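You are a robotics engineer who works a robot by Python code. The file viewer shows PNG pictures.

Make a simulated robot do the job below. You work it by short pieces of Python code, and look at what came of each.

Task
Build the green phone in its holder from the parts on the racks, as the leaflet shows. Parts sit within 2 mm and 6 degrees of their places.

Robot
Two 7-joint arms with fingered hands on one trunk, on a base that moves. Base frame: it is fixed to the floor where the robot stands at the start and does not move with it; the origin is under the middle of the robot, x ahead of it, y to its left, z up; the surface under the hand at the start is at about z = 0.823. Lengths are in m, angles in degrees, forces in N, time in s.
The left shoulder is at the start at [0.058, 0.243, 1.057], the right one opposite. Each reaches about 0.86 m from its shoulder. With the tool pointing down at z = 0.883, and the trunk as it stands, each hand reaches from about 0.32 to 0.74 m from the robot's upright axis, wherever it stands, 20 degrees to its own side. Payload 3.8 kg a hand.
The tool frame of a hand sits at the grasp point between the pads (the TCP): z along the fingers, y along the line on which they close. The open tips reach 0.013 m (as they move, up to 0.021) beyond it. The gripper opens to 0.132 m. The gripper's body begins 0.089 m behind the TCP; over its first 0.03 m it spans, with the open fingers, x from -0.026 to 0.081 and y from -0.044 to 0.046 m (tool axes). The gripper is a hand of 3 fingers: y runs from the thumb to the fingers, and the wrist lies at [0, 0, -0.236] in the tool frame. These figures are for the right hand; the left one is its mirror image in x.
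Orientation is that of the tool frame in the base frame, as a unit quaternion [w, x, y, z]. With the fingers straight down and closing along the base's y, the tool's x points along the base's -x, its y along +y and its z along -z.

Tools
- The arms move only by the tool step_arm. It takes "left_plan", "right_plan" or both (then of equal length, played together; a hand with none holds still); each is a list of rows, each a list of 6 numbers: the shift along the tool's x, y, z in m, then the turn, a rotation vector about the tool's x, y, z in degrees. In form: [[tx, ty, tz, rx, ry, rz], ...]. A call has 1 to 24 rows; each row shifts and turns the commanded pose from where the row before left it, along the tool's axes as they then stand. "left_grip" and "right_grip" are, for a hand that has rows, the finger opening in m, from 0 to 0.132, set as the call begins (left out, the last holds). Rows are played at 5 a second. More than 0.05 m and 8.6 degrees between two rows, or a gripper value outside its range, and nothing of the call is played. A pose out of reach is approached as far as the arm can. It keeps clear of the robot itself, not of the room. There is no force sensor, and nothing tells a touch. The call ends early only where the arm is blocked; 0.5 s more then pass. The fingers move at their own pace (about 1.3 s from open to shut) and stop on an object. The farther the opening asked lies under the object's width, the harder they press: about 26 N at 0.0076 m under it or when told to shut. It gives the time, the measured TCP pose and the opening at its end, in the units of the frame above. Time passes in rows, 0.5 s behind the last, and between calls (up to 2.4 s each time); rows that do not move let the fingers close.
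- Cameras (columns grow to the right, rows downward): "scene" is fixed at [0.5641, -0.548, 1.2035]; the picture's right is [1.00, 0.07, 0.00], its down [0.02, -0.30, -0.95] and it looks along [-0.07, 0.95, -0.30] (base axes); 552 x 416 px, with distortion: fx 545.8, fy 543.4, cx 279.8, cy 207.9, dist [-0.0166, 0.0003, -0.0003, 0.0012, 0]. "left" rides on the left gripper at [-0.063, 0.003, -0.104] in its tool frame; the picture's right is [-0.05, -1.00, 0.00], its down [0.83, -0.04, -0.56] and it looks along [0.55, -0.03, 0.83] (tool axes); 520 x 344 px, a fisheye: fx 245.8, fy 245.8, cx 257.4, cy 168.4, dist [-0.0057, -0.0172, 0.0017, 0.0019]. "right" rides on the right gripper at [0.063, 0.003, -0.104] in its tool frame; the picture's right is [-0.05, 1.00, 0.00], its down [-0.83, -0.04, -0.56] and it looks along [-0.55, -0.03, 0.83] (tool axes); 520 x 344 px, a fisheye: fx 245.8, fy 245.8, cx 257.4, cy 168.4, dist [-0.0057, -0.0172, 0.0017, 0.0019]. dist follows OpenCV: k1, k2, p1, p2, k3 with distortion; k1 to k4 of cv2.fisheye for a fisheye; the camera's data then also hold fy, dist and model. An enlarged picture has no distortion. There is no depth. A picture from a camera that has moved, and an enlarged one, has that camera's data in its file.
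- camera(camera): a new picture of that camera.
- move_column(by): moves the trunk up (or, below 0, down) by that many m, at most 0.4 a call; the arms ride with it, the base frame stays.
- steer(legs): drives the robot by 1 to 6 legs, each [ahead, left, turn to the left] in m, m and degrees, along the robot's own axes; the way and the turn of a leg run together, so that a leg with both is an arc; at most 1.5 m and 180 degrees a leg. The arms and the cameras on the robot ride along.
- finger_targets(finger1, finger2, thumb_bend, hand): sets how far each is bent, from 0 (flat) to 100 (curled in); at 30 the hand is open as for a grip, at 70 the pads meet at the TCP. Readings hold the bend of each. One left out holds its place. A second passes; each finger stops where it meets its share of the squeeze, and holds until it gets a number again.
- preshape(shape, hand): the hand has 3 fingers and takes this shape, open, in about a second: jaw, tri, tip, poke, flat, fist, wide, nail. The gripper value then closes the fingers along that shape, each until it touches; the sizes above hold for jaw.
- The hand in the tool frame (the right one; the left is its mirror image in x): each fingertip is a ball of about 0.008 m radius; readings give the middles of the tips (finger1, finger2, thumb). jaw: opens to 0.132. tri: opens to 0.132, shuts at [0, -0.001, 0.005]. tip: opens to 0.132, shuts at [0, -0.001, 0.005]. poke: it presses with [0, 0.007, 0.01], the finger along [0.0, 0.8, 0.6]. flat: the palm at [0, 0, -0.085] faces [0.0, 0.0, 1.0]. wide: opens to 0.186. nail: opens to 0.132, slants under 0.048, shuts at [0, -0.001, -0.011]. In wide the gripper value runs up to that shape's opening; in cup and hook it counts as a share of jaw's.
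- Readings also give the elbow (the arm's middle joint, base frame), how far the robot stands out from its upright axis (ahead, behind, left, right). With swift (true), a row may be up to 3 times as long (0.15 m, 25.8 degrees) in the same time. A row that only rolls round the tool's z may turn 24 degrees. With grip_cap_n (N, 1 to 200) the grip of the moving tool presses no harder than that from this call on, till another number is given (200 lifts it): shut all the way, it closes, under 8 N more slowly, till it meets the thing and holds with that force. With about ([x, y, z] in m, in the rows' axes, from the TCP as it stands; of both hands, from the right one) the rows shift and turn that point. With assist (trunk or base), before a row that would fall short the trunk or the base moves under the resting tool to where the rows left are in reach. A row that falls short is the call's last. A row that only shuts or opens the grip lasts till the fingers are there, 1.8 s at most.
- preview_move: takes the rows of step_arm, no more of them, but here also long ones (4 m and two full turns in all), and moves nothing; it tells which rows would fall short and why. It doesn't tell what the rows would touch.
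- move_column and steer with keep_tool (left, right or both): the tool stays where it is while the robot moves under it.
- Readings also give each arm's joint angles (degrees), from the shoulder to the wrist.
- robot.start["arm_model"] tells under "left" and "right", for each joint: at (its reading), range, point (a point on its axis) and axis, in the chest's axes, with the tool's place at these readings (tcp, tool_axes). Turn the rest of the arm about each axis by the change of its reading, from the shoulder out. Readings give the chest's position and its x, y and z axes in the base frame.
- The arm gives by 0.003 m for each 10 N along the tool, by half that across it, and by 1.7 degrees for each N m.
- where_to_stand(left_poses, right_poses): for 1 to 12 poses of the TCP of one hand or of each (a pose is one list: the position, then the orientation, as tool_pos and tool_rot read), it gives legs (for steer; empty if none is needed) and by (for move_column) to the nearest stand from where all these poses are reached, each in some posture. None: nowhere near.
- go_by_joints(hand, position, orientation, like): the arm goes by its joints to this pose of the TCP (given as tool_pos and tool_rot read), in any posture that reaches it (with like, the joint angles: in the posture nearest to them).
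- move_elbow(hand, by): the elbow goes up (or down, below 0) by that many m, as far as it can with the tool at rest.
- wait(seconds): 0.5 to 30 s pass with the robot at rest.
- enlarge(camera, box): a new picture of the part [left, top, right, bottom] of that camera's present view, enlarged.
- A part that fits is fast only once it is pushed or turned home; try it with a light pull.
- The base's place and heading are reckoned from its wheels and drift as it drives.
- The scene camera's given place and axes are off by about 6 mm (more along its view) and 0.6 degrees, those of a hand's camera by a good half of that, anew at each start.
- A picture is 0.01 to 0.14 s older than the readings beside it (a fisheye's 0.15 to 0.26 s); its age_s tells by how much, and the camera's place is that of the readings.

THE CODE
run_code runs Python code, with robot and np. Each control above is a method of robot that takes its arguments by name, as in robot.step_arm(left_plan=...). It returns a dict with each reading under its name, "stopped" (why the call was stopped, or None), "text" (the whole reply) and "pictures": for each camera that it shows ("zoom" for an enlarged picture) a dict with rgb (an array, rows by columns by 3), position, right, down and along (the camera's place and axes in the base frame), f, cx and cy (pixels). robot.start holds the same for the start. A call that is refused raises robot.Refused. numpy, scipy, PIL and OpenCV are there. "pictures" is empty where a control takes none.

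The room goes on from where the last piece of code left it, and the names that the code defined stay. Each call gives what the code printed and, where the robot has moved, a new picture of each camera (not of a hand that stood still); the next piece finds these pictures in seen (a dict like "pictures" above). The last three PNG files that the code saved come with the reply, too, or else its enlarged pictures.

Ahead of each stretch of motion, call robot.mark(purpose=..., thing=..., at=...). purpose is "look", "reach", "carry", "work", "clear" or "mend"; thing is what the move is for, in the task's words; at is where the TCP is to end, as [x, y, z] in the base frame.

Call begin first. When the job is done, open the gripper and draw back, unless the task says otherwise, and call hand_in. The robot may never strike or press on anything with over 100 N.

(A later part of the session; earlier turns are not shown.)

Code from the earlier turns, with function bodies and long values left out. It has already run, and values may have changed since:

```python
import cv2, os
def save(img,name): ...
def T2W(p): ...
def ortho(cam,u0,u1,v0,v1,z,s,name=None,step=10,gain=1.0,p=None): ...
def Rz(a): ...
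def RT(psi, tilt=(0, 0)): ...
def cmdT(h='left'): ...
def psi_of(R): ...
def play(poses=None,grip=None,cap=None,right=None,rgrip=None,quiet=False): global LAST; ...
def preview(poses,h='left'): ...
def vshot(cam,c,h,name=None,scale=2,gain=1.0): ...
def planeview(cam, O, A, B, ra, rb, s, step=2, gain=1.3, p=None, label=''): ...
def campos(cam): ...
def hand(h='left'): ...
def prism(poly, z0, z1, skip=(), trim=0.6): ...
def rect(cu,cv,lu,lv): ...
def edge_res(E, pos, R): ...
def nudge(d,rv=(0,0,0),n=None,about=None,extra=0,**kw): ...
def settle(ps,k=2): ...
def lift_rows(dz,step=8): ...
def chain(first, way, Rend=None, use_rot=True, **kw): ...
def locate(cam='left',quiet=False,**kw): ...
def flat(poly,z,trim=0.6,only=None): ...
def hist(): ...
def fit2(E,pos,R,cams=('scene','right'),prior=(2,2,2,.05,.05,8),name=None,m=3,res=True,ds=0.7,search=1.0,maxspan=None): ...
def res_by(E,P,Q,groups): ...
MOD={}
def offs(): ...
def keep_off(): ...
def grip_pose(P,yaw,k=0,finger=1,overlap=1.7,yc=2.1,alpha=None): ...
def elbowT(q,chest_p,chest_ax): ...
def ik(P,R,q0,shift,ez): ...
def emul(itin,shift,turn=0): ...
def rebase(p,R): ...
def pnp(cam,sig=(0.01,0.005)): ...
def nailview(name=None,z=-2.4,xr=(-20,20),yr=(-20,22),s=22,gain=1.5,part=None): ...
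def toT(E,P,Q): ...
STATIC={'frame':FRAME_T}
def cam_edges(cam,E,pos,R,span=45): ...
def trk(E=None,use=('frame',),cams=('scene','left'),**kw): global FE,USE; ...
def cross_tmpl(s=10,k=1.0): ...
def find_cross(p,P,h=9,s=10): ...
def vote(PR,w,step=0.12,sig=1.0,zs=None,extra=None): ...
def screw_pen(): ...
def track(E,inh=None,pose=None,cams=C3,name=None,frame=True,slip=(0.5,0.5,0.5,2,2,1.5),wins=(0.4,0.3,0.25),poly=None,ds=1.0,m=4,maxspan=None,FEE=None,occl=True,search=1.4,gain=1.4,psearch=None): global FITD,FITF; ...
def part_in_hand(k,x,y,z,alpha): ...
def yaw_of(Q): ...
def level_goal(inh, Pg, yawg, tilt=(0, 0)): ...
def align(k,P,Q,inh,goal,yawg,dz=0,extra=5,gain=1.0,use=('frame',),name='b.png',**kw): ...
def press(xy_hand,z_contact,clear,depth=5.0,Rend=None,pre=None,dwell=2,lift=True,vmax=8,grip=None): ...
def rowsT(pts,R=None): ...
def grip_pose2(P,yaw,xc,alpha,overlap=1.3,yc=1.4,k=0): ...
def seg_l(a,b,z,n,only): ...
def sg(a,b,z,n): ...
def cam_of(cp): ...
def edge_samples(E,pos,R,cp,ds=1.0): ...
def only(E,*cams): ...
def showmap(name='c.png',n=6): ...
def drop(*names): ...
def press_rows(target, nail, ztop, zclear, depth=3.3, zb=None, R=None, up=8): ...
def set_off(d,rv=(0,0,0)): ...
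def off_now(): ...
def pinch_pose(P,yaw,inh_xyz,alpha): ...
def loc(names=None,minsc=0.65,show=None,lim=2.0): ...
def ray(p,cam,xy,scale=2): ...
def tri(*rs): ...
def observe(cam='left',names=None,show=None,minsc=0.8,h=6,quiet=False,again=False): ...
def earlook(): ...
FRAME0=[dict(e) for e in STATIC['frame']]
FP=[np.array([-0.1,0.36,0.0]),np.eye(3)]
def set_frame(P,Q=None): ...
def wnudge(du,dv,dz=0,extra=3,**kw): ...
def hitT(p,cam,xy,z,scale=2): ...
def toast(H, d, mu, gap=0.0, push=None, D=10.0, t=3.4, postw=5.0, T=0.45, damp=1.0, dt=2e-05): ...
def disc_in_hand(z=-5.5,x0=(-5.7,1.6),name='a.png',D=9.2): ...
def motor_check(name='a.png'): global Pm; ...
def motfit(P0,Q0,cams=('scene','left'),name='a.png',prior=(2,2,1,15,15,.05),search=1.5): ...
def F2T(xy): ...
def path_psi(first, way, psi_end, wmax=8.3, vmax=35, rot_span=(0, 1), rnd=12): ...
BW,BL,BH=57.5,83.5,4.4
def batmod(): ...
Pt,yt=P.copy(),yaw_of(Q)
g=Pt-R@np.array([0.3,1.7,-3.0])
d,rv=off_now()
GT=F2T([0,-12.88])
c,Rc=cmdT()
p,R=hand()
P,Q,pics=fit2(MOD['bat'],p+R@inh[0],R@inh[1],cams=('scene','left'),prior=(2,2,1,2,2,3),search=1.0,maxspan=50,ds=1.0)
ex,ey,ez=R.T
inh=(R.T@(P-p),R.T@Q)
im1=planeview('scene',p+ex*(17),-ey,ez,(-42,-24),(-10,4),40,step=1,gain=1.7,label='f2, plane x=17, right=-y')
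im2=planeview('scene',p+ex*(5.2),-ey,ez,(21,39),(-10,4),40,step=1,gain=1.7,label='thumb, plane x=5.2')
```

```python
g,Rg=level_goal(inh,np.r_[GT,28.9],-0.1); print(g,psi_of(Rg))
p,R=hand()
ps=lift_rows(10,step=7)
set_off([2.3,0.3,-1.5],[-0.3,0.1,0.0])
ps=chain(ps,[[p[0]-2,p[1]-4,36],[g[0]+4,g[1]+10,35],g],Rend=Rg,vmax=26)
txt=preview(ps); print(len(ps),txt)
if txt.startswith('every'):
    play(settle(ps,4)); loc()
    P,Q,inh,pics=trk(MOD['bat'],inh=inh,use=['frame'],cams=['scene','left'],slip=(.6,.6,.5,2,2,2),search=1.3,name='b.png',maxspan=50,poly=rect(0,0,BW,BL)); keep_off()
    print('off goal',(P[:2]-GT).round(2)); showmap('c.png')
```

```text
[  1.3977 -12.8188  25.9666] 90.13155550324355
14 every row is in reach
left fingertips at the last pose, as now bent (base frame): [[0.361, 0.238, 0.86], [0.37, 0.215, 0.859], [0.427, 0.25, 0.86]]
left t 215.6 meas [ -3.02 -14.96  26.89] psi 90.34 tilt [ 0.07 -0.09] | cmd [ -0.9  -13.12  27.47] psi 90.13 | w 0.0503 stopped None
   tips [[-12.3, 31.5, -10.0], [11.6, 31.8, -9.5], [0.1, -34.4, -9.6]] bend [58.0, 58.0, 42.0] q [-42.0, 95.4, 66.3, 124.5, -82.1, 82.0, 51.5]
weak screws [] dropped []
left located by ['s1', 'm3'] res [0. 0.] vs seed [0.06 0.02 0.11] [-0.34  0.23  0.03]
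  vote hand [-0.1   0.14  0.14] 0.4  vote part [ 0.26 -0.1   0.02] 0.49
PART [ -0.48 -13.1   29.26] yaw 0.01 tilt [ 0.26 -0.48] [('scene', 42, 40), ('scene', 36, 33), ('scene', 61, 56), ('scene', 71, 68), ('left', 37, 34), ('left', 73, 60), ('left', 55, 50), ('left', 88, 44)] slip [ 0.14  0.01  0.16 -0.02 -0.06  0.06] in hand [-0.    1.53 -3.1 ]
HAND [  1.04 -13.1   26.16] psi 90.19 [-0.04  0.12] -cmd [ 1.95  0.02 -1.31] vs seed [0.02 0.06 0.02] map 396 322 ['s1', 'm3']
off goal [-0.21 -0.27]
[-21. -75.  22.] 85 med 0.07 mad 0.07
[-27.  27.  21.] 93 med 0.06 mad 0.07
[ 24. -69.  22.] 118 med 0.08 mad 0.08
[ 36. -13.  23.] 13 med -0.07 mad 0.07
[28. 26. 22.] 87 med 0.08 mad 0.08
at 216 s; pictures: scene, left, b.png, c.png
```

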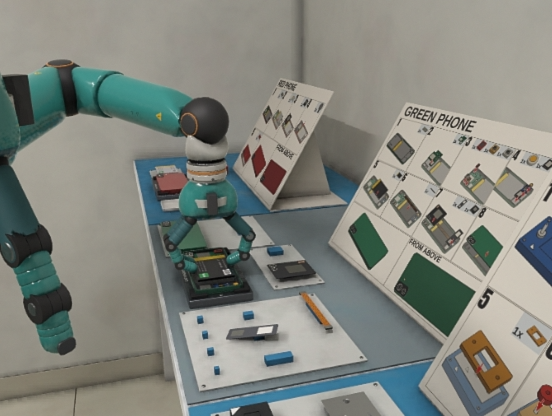

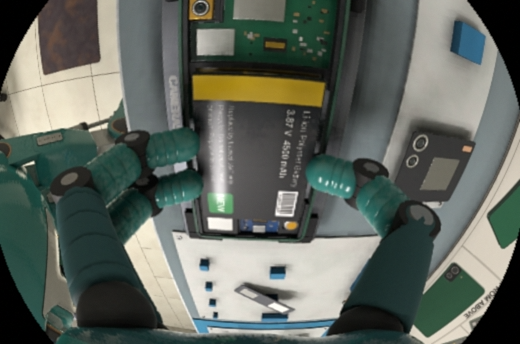

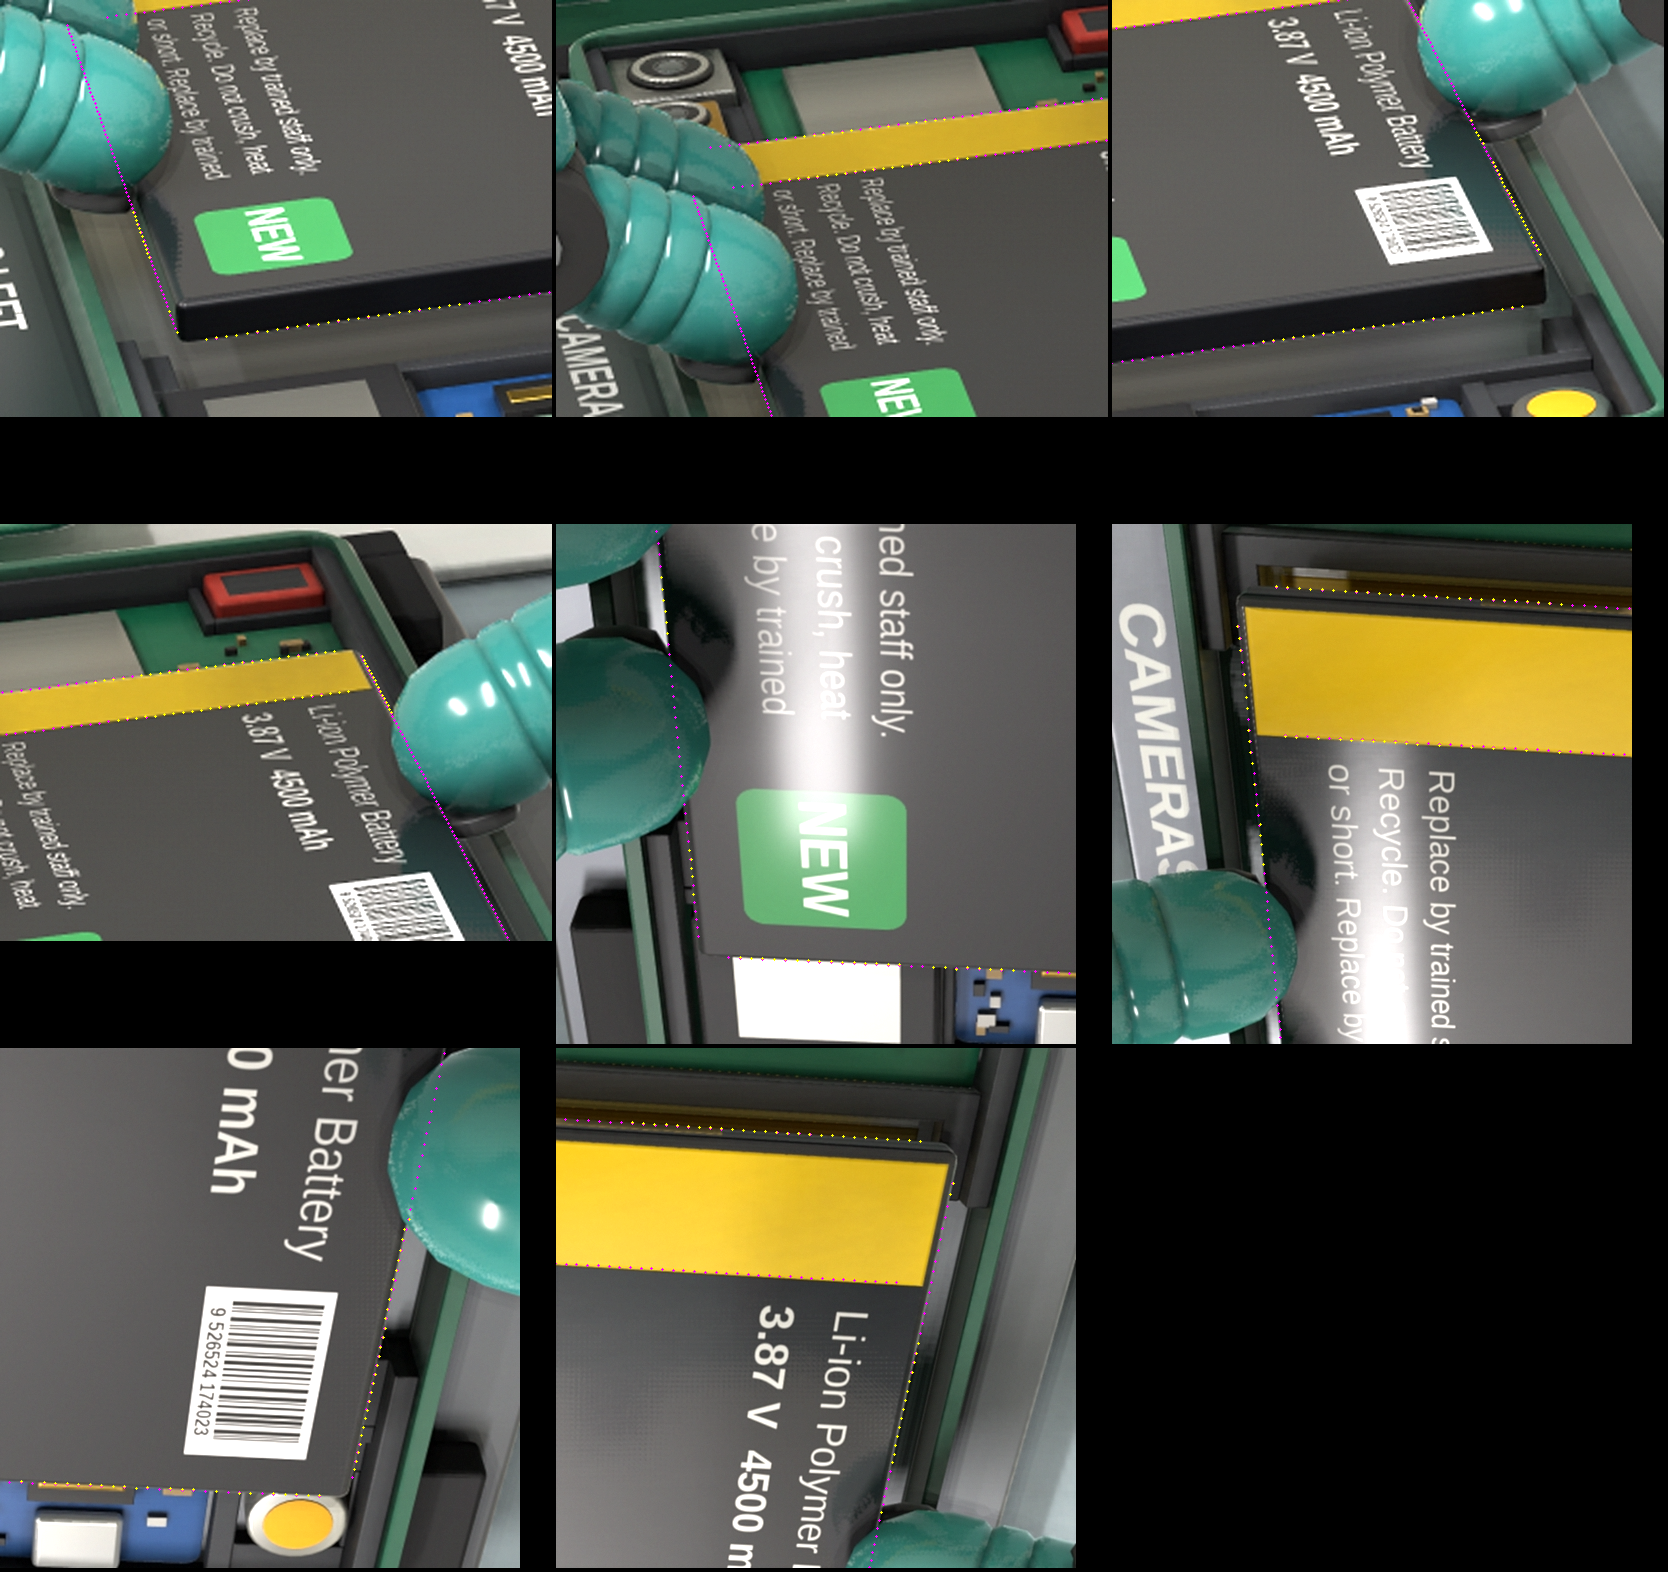

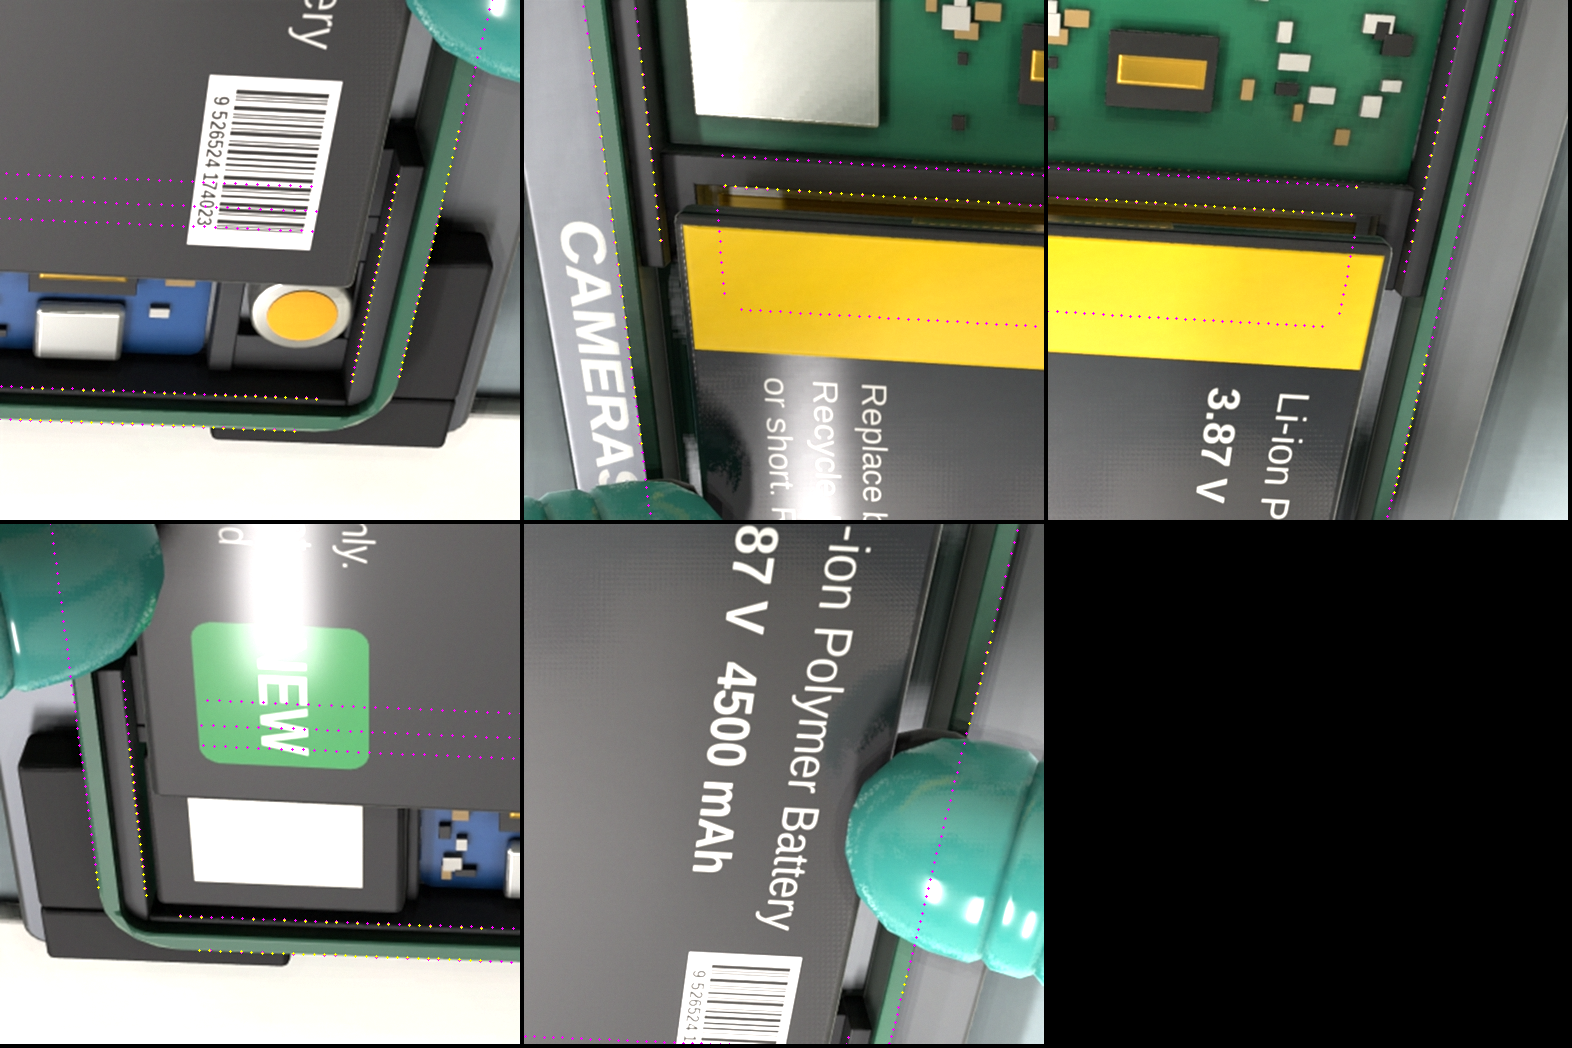

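```python
c,Rc=cmdT(); d=np.array([0.1,0.3,-3.7])
play(settle([(c+d*0.55,Rc),(c+d,Rc)],4),quiet=True); loc()
P,Q,inh,pics=trk(MOD['bat'],inh=inh,use=['frame'],cams=['scene','left'],slip=(.4,.4,.4,2,2,2),search=1.2,maxspan=50,poly=rect(0,0,BW,BL)); keep_off()
print('off goal',(P[:2]-GT).round(2))
vshot('left',[0,29,21],[33,7,4],'a.png',gain=2.0);
vshot('scene',[0,-45,21],[40,12,6],'b.png',gain=1.7);
```

```text
weak screws [] dropped []
left located by ['s1'] res [0.] vs seed [-0.01 -0.01  0.  ] [ 0.18 -0.09  0.09]
  vote hand [-0.12 -0.24 -0.24] 0.46  vote part [-0. -0. -0.] 0.47
PART [ -0.38 -13.08  25.19] yaw -0.07 tilt [ 0.28 -0.44] [('scene', 53, 46), ('scene', 35, 32), ('scene', 62, 42), ('scene', 68, 68), ('left', 39, 17), ('left', 70, 48), ('left', 49, 30), ('left', 89, 54)] slip [-0.06 -0.    0.06 -0.01  0.01 -0.08] in hand [ 0.    1.6  -3.16]
HAND [  1.2  -13.07  22.02] psi 90.19 [-0.    0.15] -cmd [ 2.   -0.25 -1.74] vs seed [-0.15 -0.32 -0.3 ] map 418 309 ['s1']
off goal [-0.11 -0.25]
at 217 s; pictures: scene, left, a.png, b.png
```

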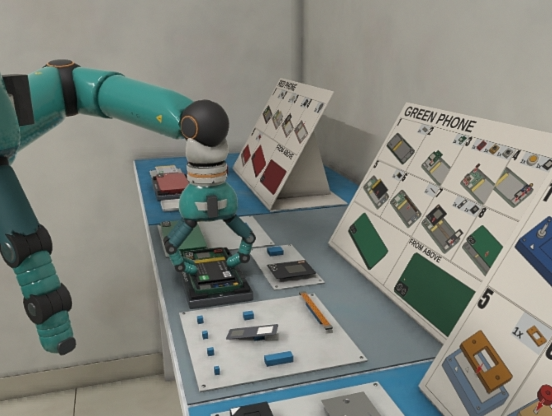

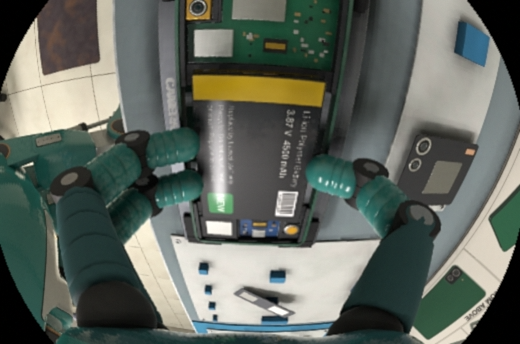

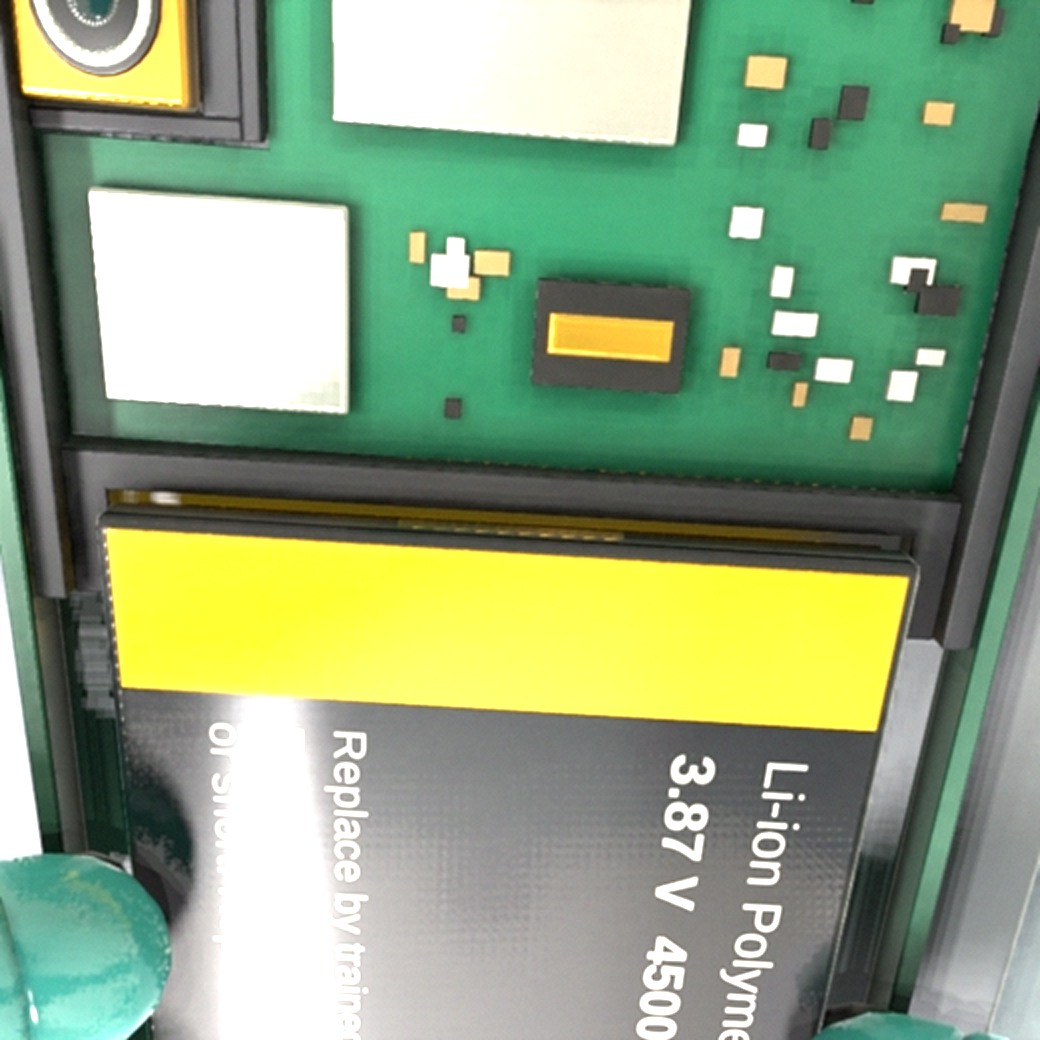

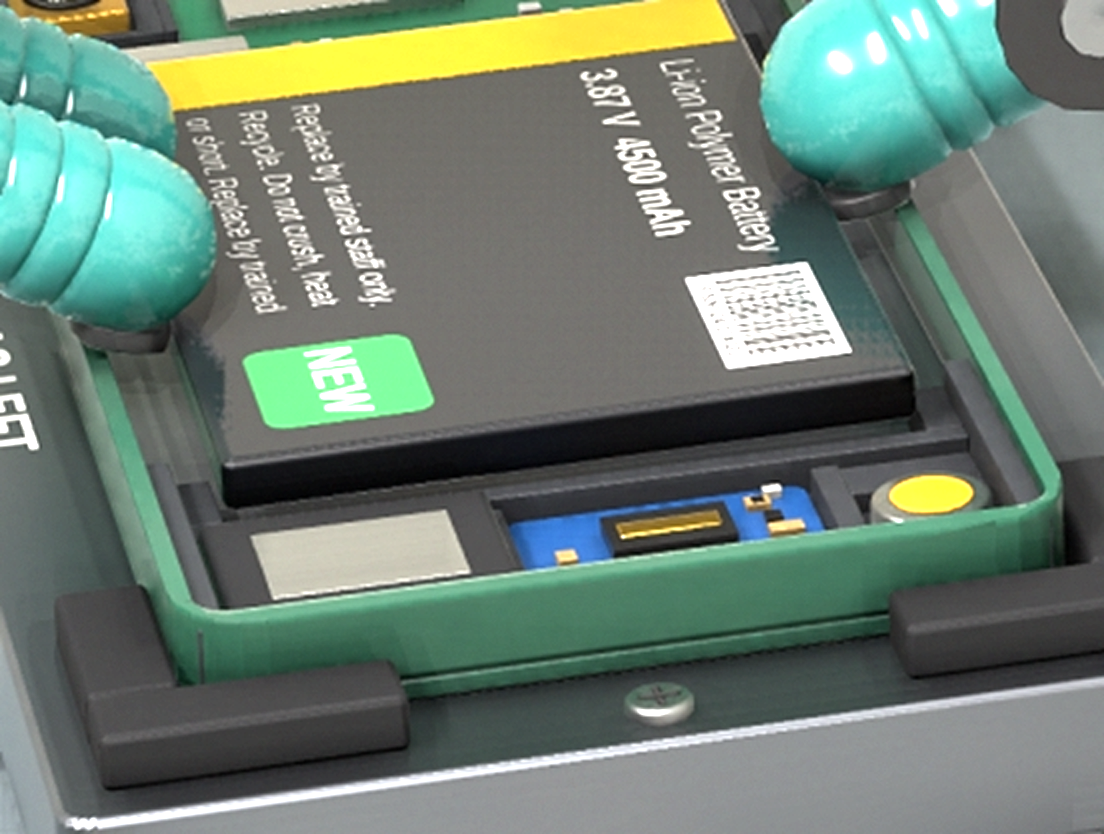

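```python
a=planeview('left',[0,0,19.53],[1,0,0],[0,-1,0],(-34,-16),(-34,-25),50,step=1,gain=2.6)
b=planeview('left',[0,0,19.53],[1,0,0],[0,-1,0],(16,34),(-34,-25),50,step=1,gain=2.6)
save(np.vstack([a,b]),'a.png'); print(campos('left'))
a=planeview('scene',[0,0,19.53],[1,0,0],[0,-1,0],(-34,-16),(49,60),40,step=1,gain=2.6)
b=planeview('scene',[0,0,19.53],[1,0,0],[0,-1,0],(16,34),(49,60),40,step=1,gain=2.6)
save(np.vstack([a,b]),'b.png')
```

```text
[ -2.2338  50.0251 126.4275]
at 217 s; pictures: a.png, b.png
```

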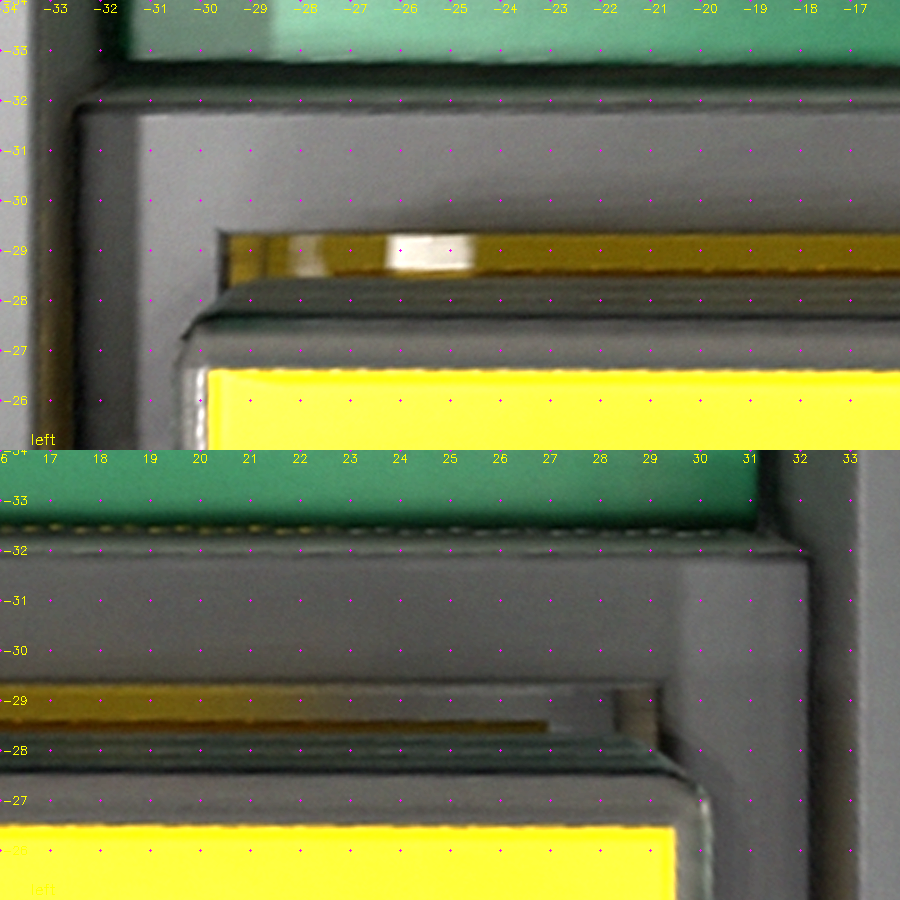

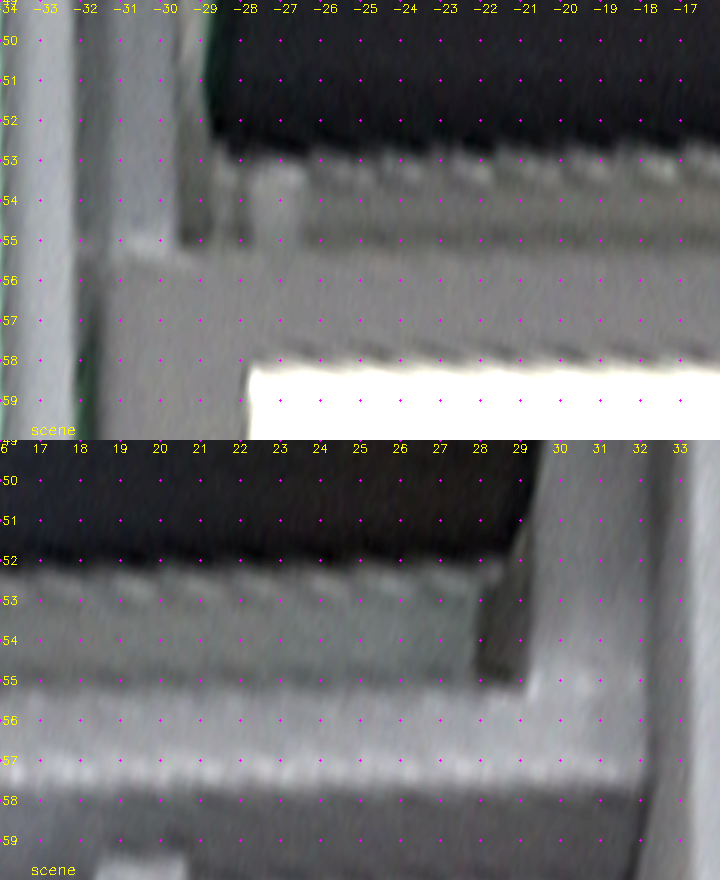

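```python
c,Rc=cmdT()
play([(c+[0,0,1.2],Rc),(c+[0,0,2.5],Rc),(c+[0,0,2.5],Rc),(c+[0,0,2.5],Rc)],grip=54,cap=200); loc()
P,Q,_,pics=trk(flat(rect(0,0,BW-0.4,BL-0.4),0,trim=2)+MOD['bat'][4:],pose=(np.r_[GT,20.8],np.eye(3)),use=['frame'],cams=['scene','left'],slip=(1,1,1,3,3,2),search=1.2,maxspan=50,poly=rect(0,0,BW,BL)); keep_off()
print('off goal',(P[:2]-GT).round(2))
vshot('scene',[0,-15,21],[42,45,6],'b.png',gain=1.5);
```

```text
left t 217.8 meas [ -3.13 -14.71  25.69] psi 90.34 tilt [ 0.07 -0.09] | cmd [ -0.8  -12.82  26.27] psi 90.13 | w 0.053 stopped None
   tips [[-11.9, 34.7, -7.6], [11.9, 35.0, -6.6], [0.2, -35.9, -6.9]] bend [56.0, 56.0, 42.0] q [-42.0, 95.3, 66.0, 124.5, -82.2, 81.7, 51.4]
weak screws [('m3', [-0.51, -1.08])] dropped []
left located by ['s1', 'm3'] res [0. 0.] vs seed [-0.04 -0.05  0.06] [ 0.04 -0.67 -0.61]
  vote hand [-0.12 -0.12 -0.12] 0.39  vote part [ 0.24 -1.08  0.48] 0.37
PART [  0.02 -13.79  21.37] yaw 0.07 tilt [-0.28 -0.06] [('scene', 26, 26), ('scene', 45, 45), ('scene', 65, 46), ('scene', 93, 77), ('left', 65, 65), ('left', 60, 46), ('left', 59, 59), ('left', 66, 64)] slip [ 0.3  -0.96  0.57 -0.28 -0.06  0.07] in hand [1.7  1.23 3.21]
HAND [  1.26 -12.09  24.58] psi 90.25 [0.07 0.17] -cmd [ 2.06  0.73 -1.69] vs seed [-0.03  0.02 -0.04] map 424 322 ['s1', 'm3']
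off goal [ 0.3  -0.96]
at 218 s; pictures: scene, b.png
```

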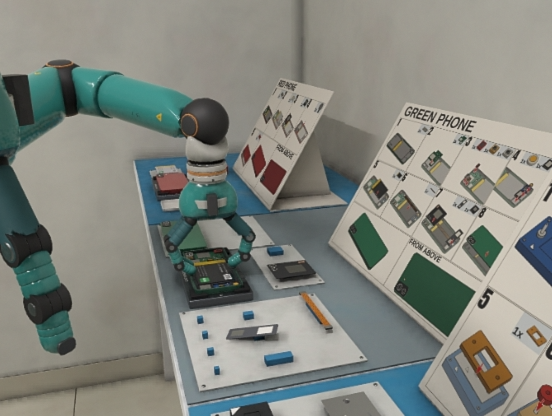

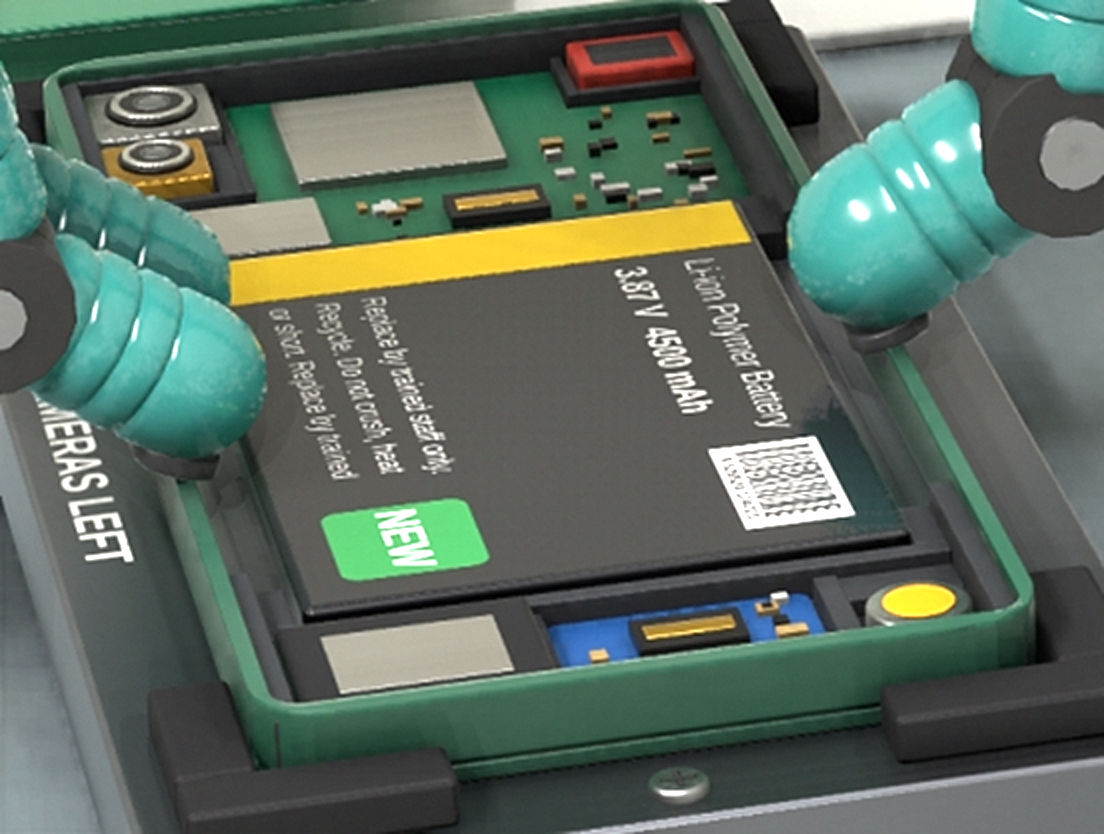

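```python
drop('m3'); locate('left',True)
_=trk(use=['frame'],cams=['left'],search=1.0,occl=True); keep_off()
p,R=hand()
robot.mark(purpose='work',thing='battery',at=T2W([p[0],p[1],17.8]).tolist())
rows=rowsT([[p[0],p[1],z] for z in (24.5,24,22.5,20.5,18.5,16.5,14.8,14.8,14.8)])
play(rows,grip=10,cap=200); loc(lim=0.8); print(hand()[0],hand()[0]-cmdT()[0])
vshot('scene',[0,-15,21],[42,45,6],'b.png',gain=1.5);
Px=np.array([120.2,-165.3,13.6]); Rg=RT(90); g=Px-Rg@np.array([0.3,1.6,0]); g[2]=14.0
c,Rc=cmdT(); set_off([2.0,-0.3,-0.5],[-0.1,0.1,0.05])
ps=chain([(c+[0,0,4],Rc),(c+[0,0,11],Rc)],[[p[0]+3,p[1]-3,33],[g[0]-6,g[1]+8,30],g],Rend=Rg,vmax=28)
print(len(ps),preview(ps))
```

```text
vote hand [-0.04 -0.04 -0.16] 0.32
HAND [  1.25 -12.11  24.53] psi 90.24 [0.02 0.18] -cmd [ 2.05  0.71 -1.74] vs seed [-0.01 -0.03 -0.05] map 487 386 ['s1']
left t 221.3 meas [ -1.99 -16.21  18.09] psi 90.25 tilt [ 0.07 -0.09] | cmd [ -0.8  -12.82  16.54] psi 90.13 | w 0.0102 stopped None
   tips [[-12.0, 13.8, -11.3], [12.0, 13.0, -11.2], [-0.1, -13.8, -11.4]] bend [72.0, 72.0, 57.0] q [-44.7, 96.0, 66.4, 124.4, -82.9, 79.4, 51.4]
weak screws [] dropped []
left located by ['s1', 'm2'] res [0. 0.] vs seed [ 0.09 -0.06 -0.05] [ 0.33  1.53 -1.26]
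[  1.752  -12.8102  16.7945] [2.5543 0.0086 0.2544]
12 every row is in reach
left fingertips at the last pose, as now bent (base frame): [[0.545, 0.145, 0.849], [0.554, 0.123, 0.849], [0.575, 0.143, 0.85]]
at 221 s; pictures: scene, left, b.png
```

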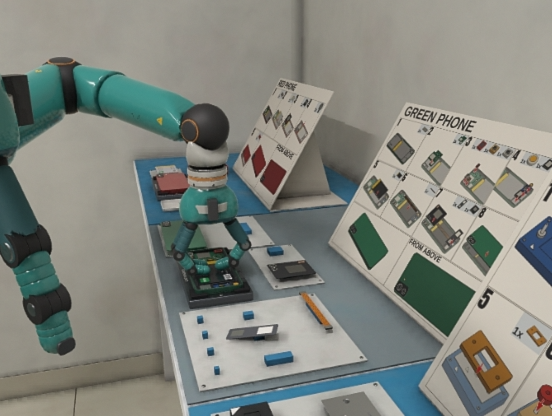

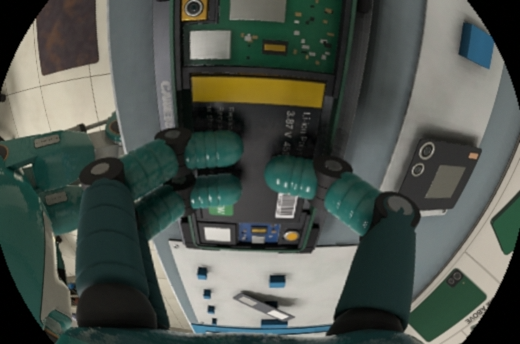

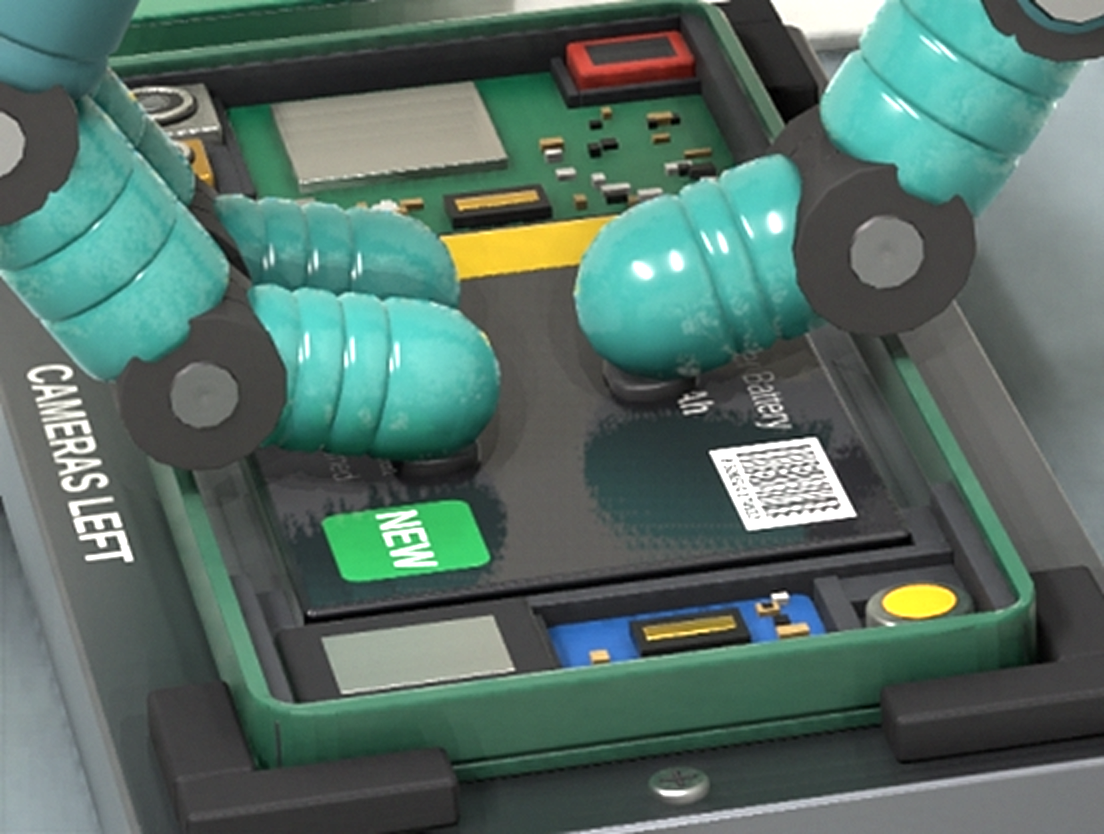

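```python
Pf,Qf,_,_=track([e for e in FRAME0 if e['z1']>19.6],pose=(FP[0].copy(),FP[1].copy()),cams=['scene'],frame=False,maxspan=45,slip=(1,1,.01,.01,.01,.5),search=0)
STATIC['frame']=toT([e for e in FRAME0 if not(e['z1']<17 and -56<e['a'][1]<30)],*FP)
_=trk(use=['frame'],cams=['left'],search=0.8,occl=True)
CON=flat(rect(0,0,8.3,2.45),0.25,trim=0.4)+only(flat(rect(0,0,10.3,6.4),0.0,trim=0.6),'left')
Pc1,Qc1,_=fit2(CON,[5.7,41.3,18.5],np.eye(3),cams=('scene','left'),prior=(1,1,.5,.05,.05,2),search=1.0,name='a.png',ds=0.4); edge_res(CON,Pc1,Qc1)
Pc2,Qc2,_=fit2(CON,[5.9,-65.0,18.5],np.eye(3),cams=('scene','left'),prior=(1,1,.5,.05,.05,2),search=1.0,name='b.png',ds=0.4); edge_res(CON,Pc2,Qc2)
z=robot.enlarge(camera='scene',box=[368,185,468,260])['pictures']['zoom']['rgb']; save(cv2.resize(z,None,fx=2,fy=2,interpolation=cv2.INTER_CUBIC),'c.png')
```

```text
PART [-0.08 -0.03 -0.  ] yaw -0.06 tilt [-0.02 -0.  ] [('scene', 87, 82), ('scene', 11, 6), ('scene', 32, 32), ('scene', 84, 82), ('scene', 25, 23), ('scene', 4, 4), ('scene', 103, 91)] slip [ 0.17 -0.08 -0.   -0.02 -0.    0.04] in hand [-12.88   1.6   17.1 ]
HAND [  1.61 -12.95  17.06] psi 90.29 [0.17 0.1 ] -cmd [ 2.41 -0.13  0.52] vs seed [0.41 0.17 1.02] map 0 0 ['s1', 'm2']
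  vote hand [-0.08  0.16  0.04] 0.34
HAND [  1.64 -12.77  16.83] psi 90.24 [-0.04  0.08] -cmd [2.44 0.05 0.29] vs seed [0.44 0.35 0.79] map 459 356 ['s1', 'm2']
fit [ 5.71 40.83 18.52] yaw -0.34 tilt [ 0.01 -0.  ] [('scene', 44, 36), ('left', 114, 113)]
0 [ 4.2 -0.8] [4.2 0.8] {'scene': (0.2, 4), 'left': (0.04, 4)}
1 [3.8 1.2] [-3.8  1.2] {'scene': (0.13, 18), 'left': (-0.02, 18)}
2 [-4.2  0.8] [-4.2 -0.8] {'scene': (-0.03, 4), 'left': (0.05, 4)}
3 [-3.8 -1.2] [ 3.8 -1.2] {'scene': (0.21, 18), 'left': (-0.0, 18)}
4 [ 5.2 -2.6] [5.2 2.6] {'left': (0.04, 13)}
5 [4.6 3.2] [-4.6  3.2] {'left': (0.07, 22)}
6 [-5.2  2.6] [-5.2 -2.6] {'left': (0.09, 13)}
7 [-4.6 -3.2] [ 4.6 -3.2] {'left': (0.02, 22)}
fit [  5.7  -64.81  18.51] yaw 0.12 tilt [ 0.02 -0.  ] [('scene', 44, 27), ('left', 95, 78)]
0 [ 4.2 -0.8] [4.2 0.8] {'scene': (0.18, 4), 'left': (0.0, 4)}
1 [3.8 1.2] [-3.8  1.2] {'scene': (0.15, 18), 'left': (0.02, 18)}
2 [-4.2  0.8] [-4.2 -0.8] {'scene': (-0.0, 4), 'left': (0.06, 4)}
3 [-3.8 -1.2] [ 3.8 -1.2] {'scene': (0.28, 18), 'left': (-0.13, 18)}
4 [ 5.2 -2.6] [5.2 2.6] {'left': (0.08, 13)}
5 [4.6 3.2] [-4.6  3.2] {'left': (-0.08, 22)}
6 [-5.2  2.6] [-5.2 -2.6] {'left': (0.14, 13)}
7 [-4.6 -3.2] [ 4.6 -3.2] {'left': (0.04, 3)}
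at 221 s; pictures: a.png, b.png, c.png
```

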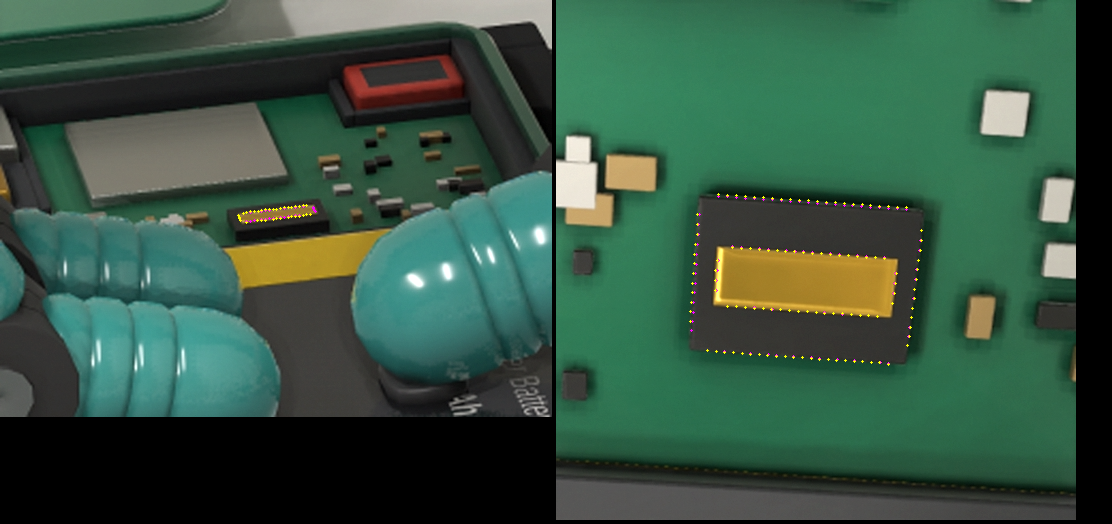

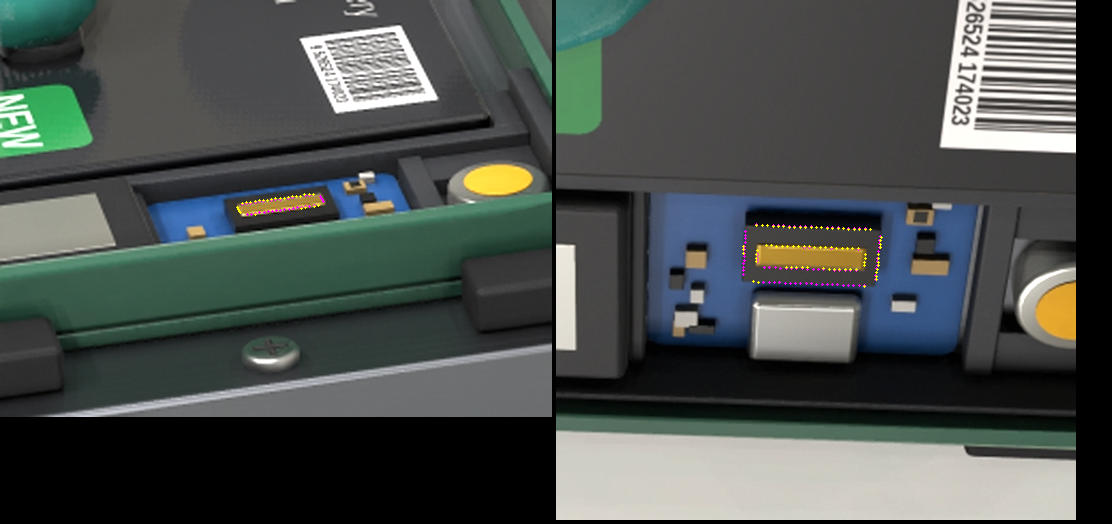

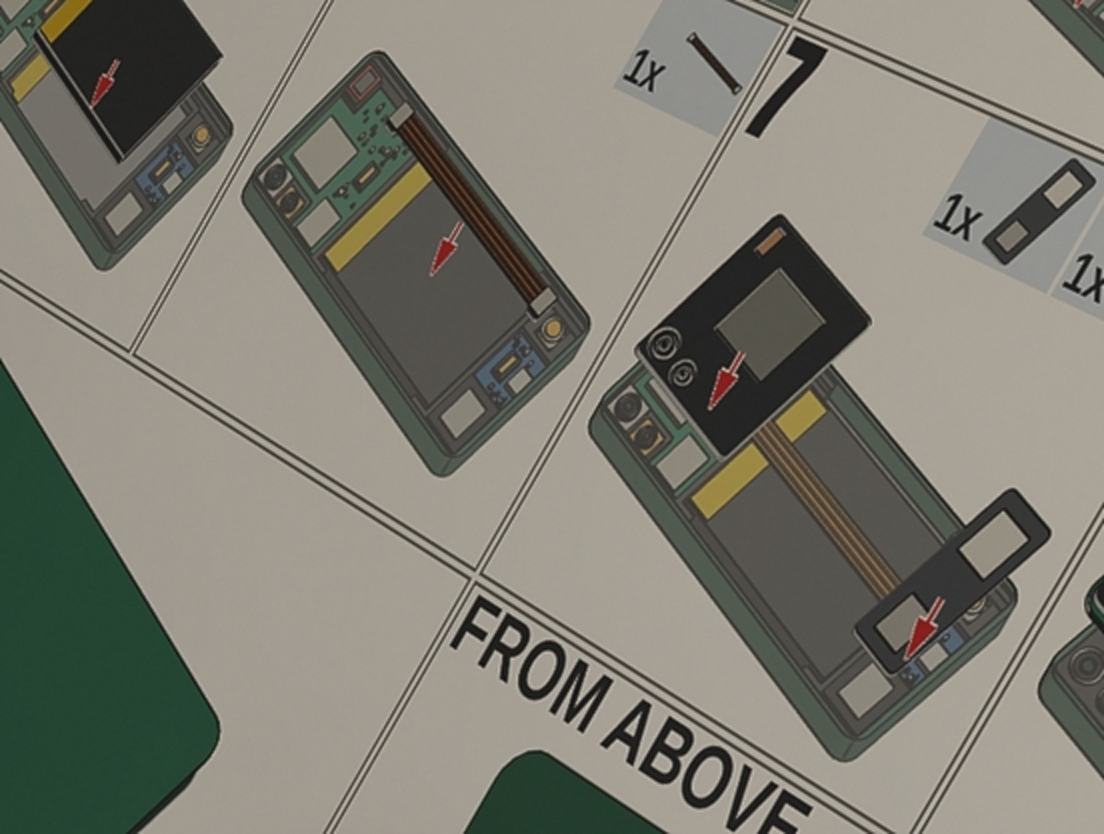

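```python
set_frame([-0.17,0.0],Rz(-0.08)); FRAMEV=[e for e in FRAME0 if not(e['z1']<17 and -56<e['a'][1]<30)]
def set_frame(P,Q=None):
    FP[0]=np.array([P[0],P[1],0.]); FP[1]=np.eye(3) if Q is None else Rz(yaw_of(Q)); STATIC['frame']=toT(FRAMEV,*FP)
set_frame([-0.17,0.0],Rz(-0.08))
robot.mark(purpose='reach',thing='flex cable',at=T2W([g[0],g[1],9.5]).tolist())
play(settle(ps,3)); loc()
print(hand()[0],off_now())
vshot('scene',[120,-190,12],[16,40,8],'b.png',gain=1.3);
ortho('left',105,135,-228,-105,13.6,9,'a.png',step=5,gain=1.2);
```

```text
left t 224.4 meas [ 119.12 -167.35   14.19] psi 89.83 tilt [0. 0.] | cmd [ 119.8 -164.7   14.5] psi 89.95 | w 0.0093 stopped None
   tips [[-12.5, 12.7, -9.6], [12.0, 12.4, -9.8], [-0.7, -14.0, -10.9]] bend [72.0, 72.0, 58.0] q [-48.1, 133.4, 66.9, 96.1, -71.7, 70.7, 55.5]
weak screws [('s1', [0.23, 0.09])] dropped []
left located by ['s3', 's4', 'h1', 's1'] res [0.02 0.02 0.03 0.04] vs seed [-0.06  0.04  0.3 ] [-0.42 -0.33  0.77]
[ 121.274  -165.0635   13.1039] (array([ 1.47, -0.36, -1.4 ]), array([-0.05,  0.3 ,  0.28]))
at 224 s; pictures: scene, left, b.png, a.png
```

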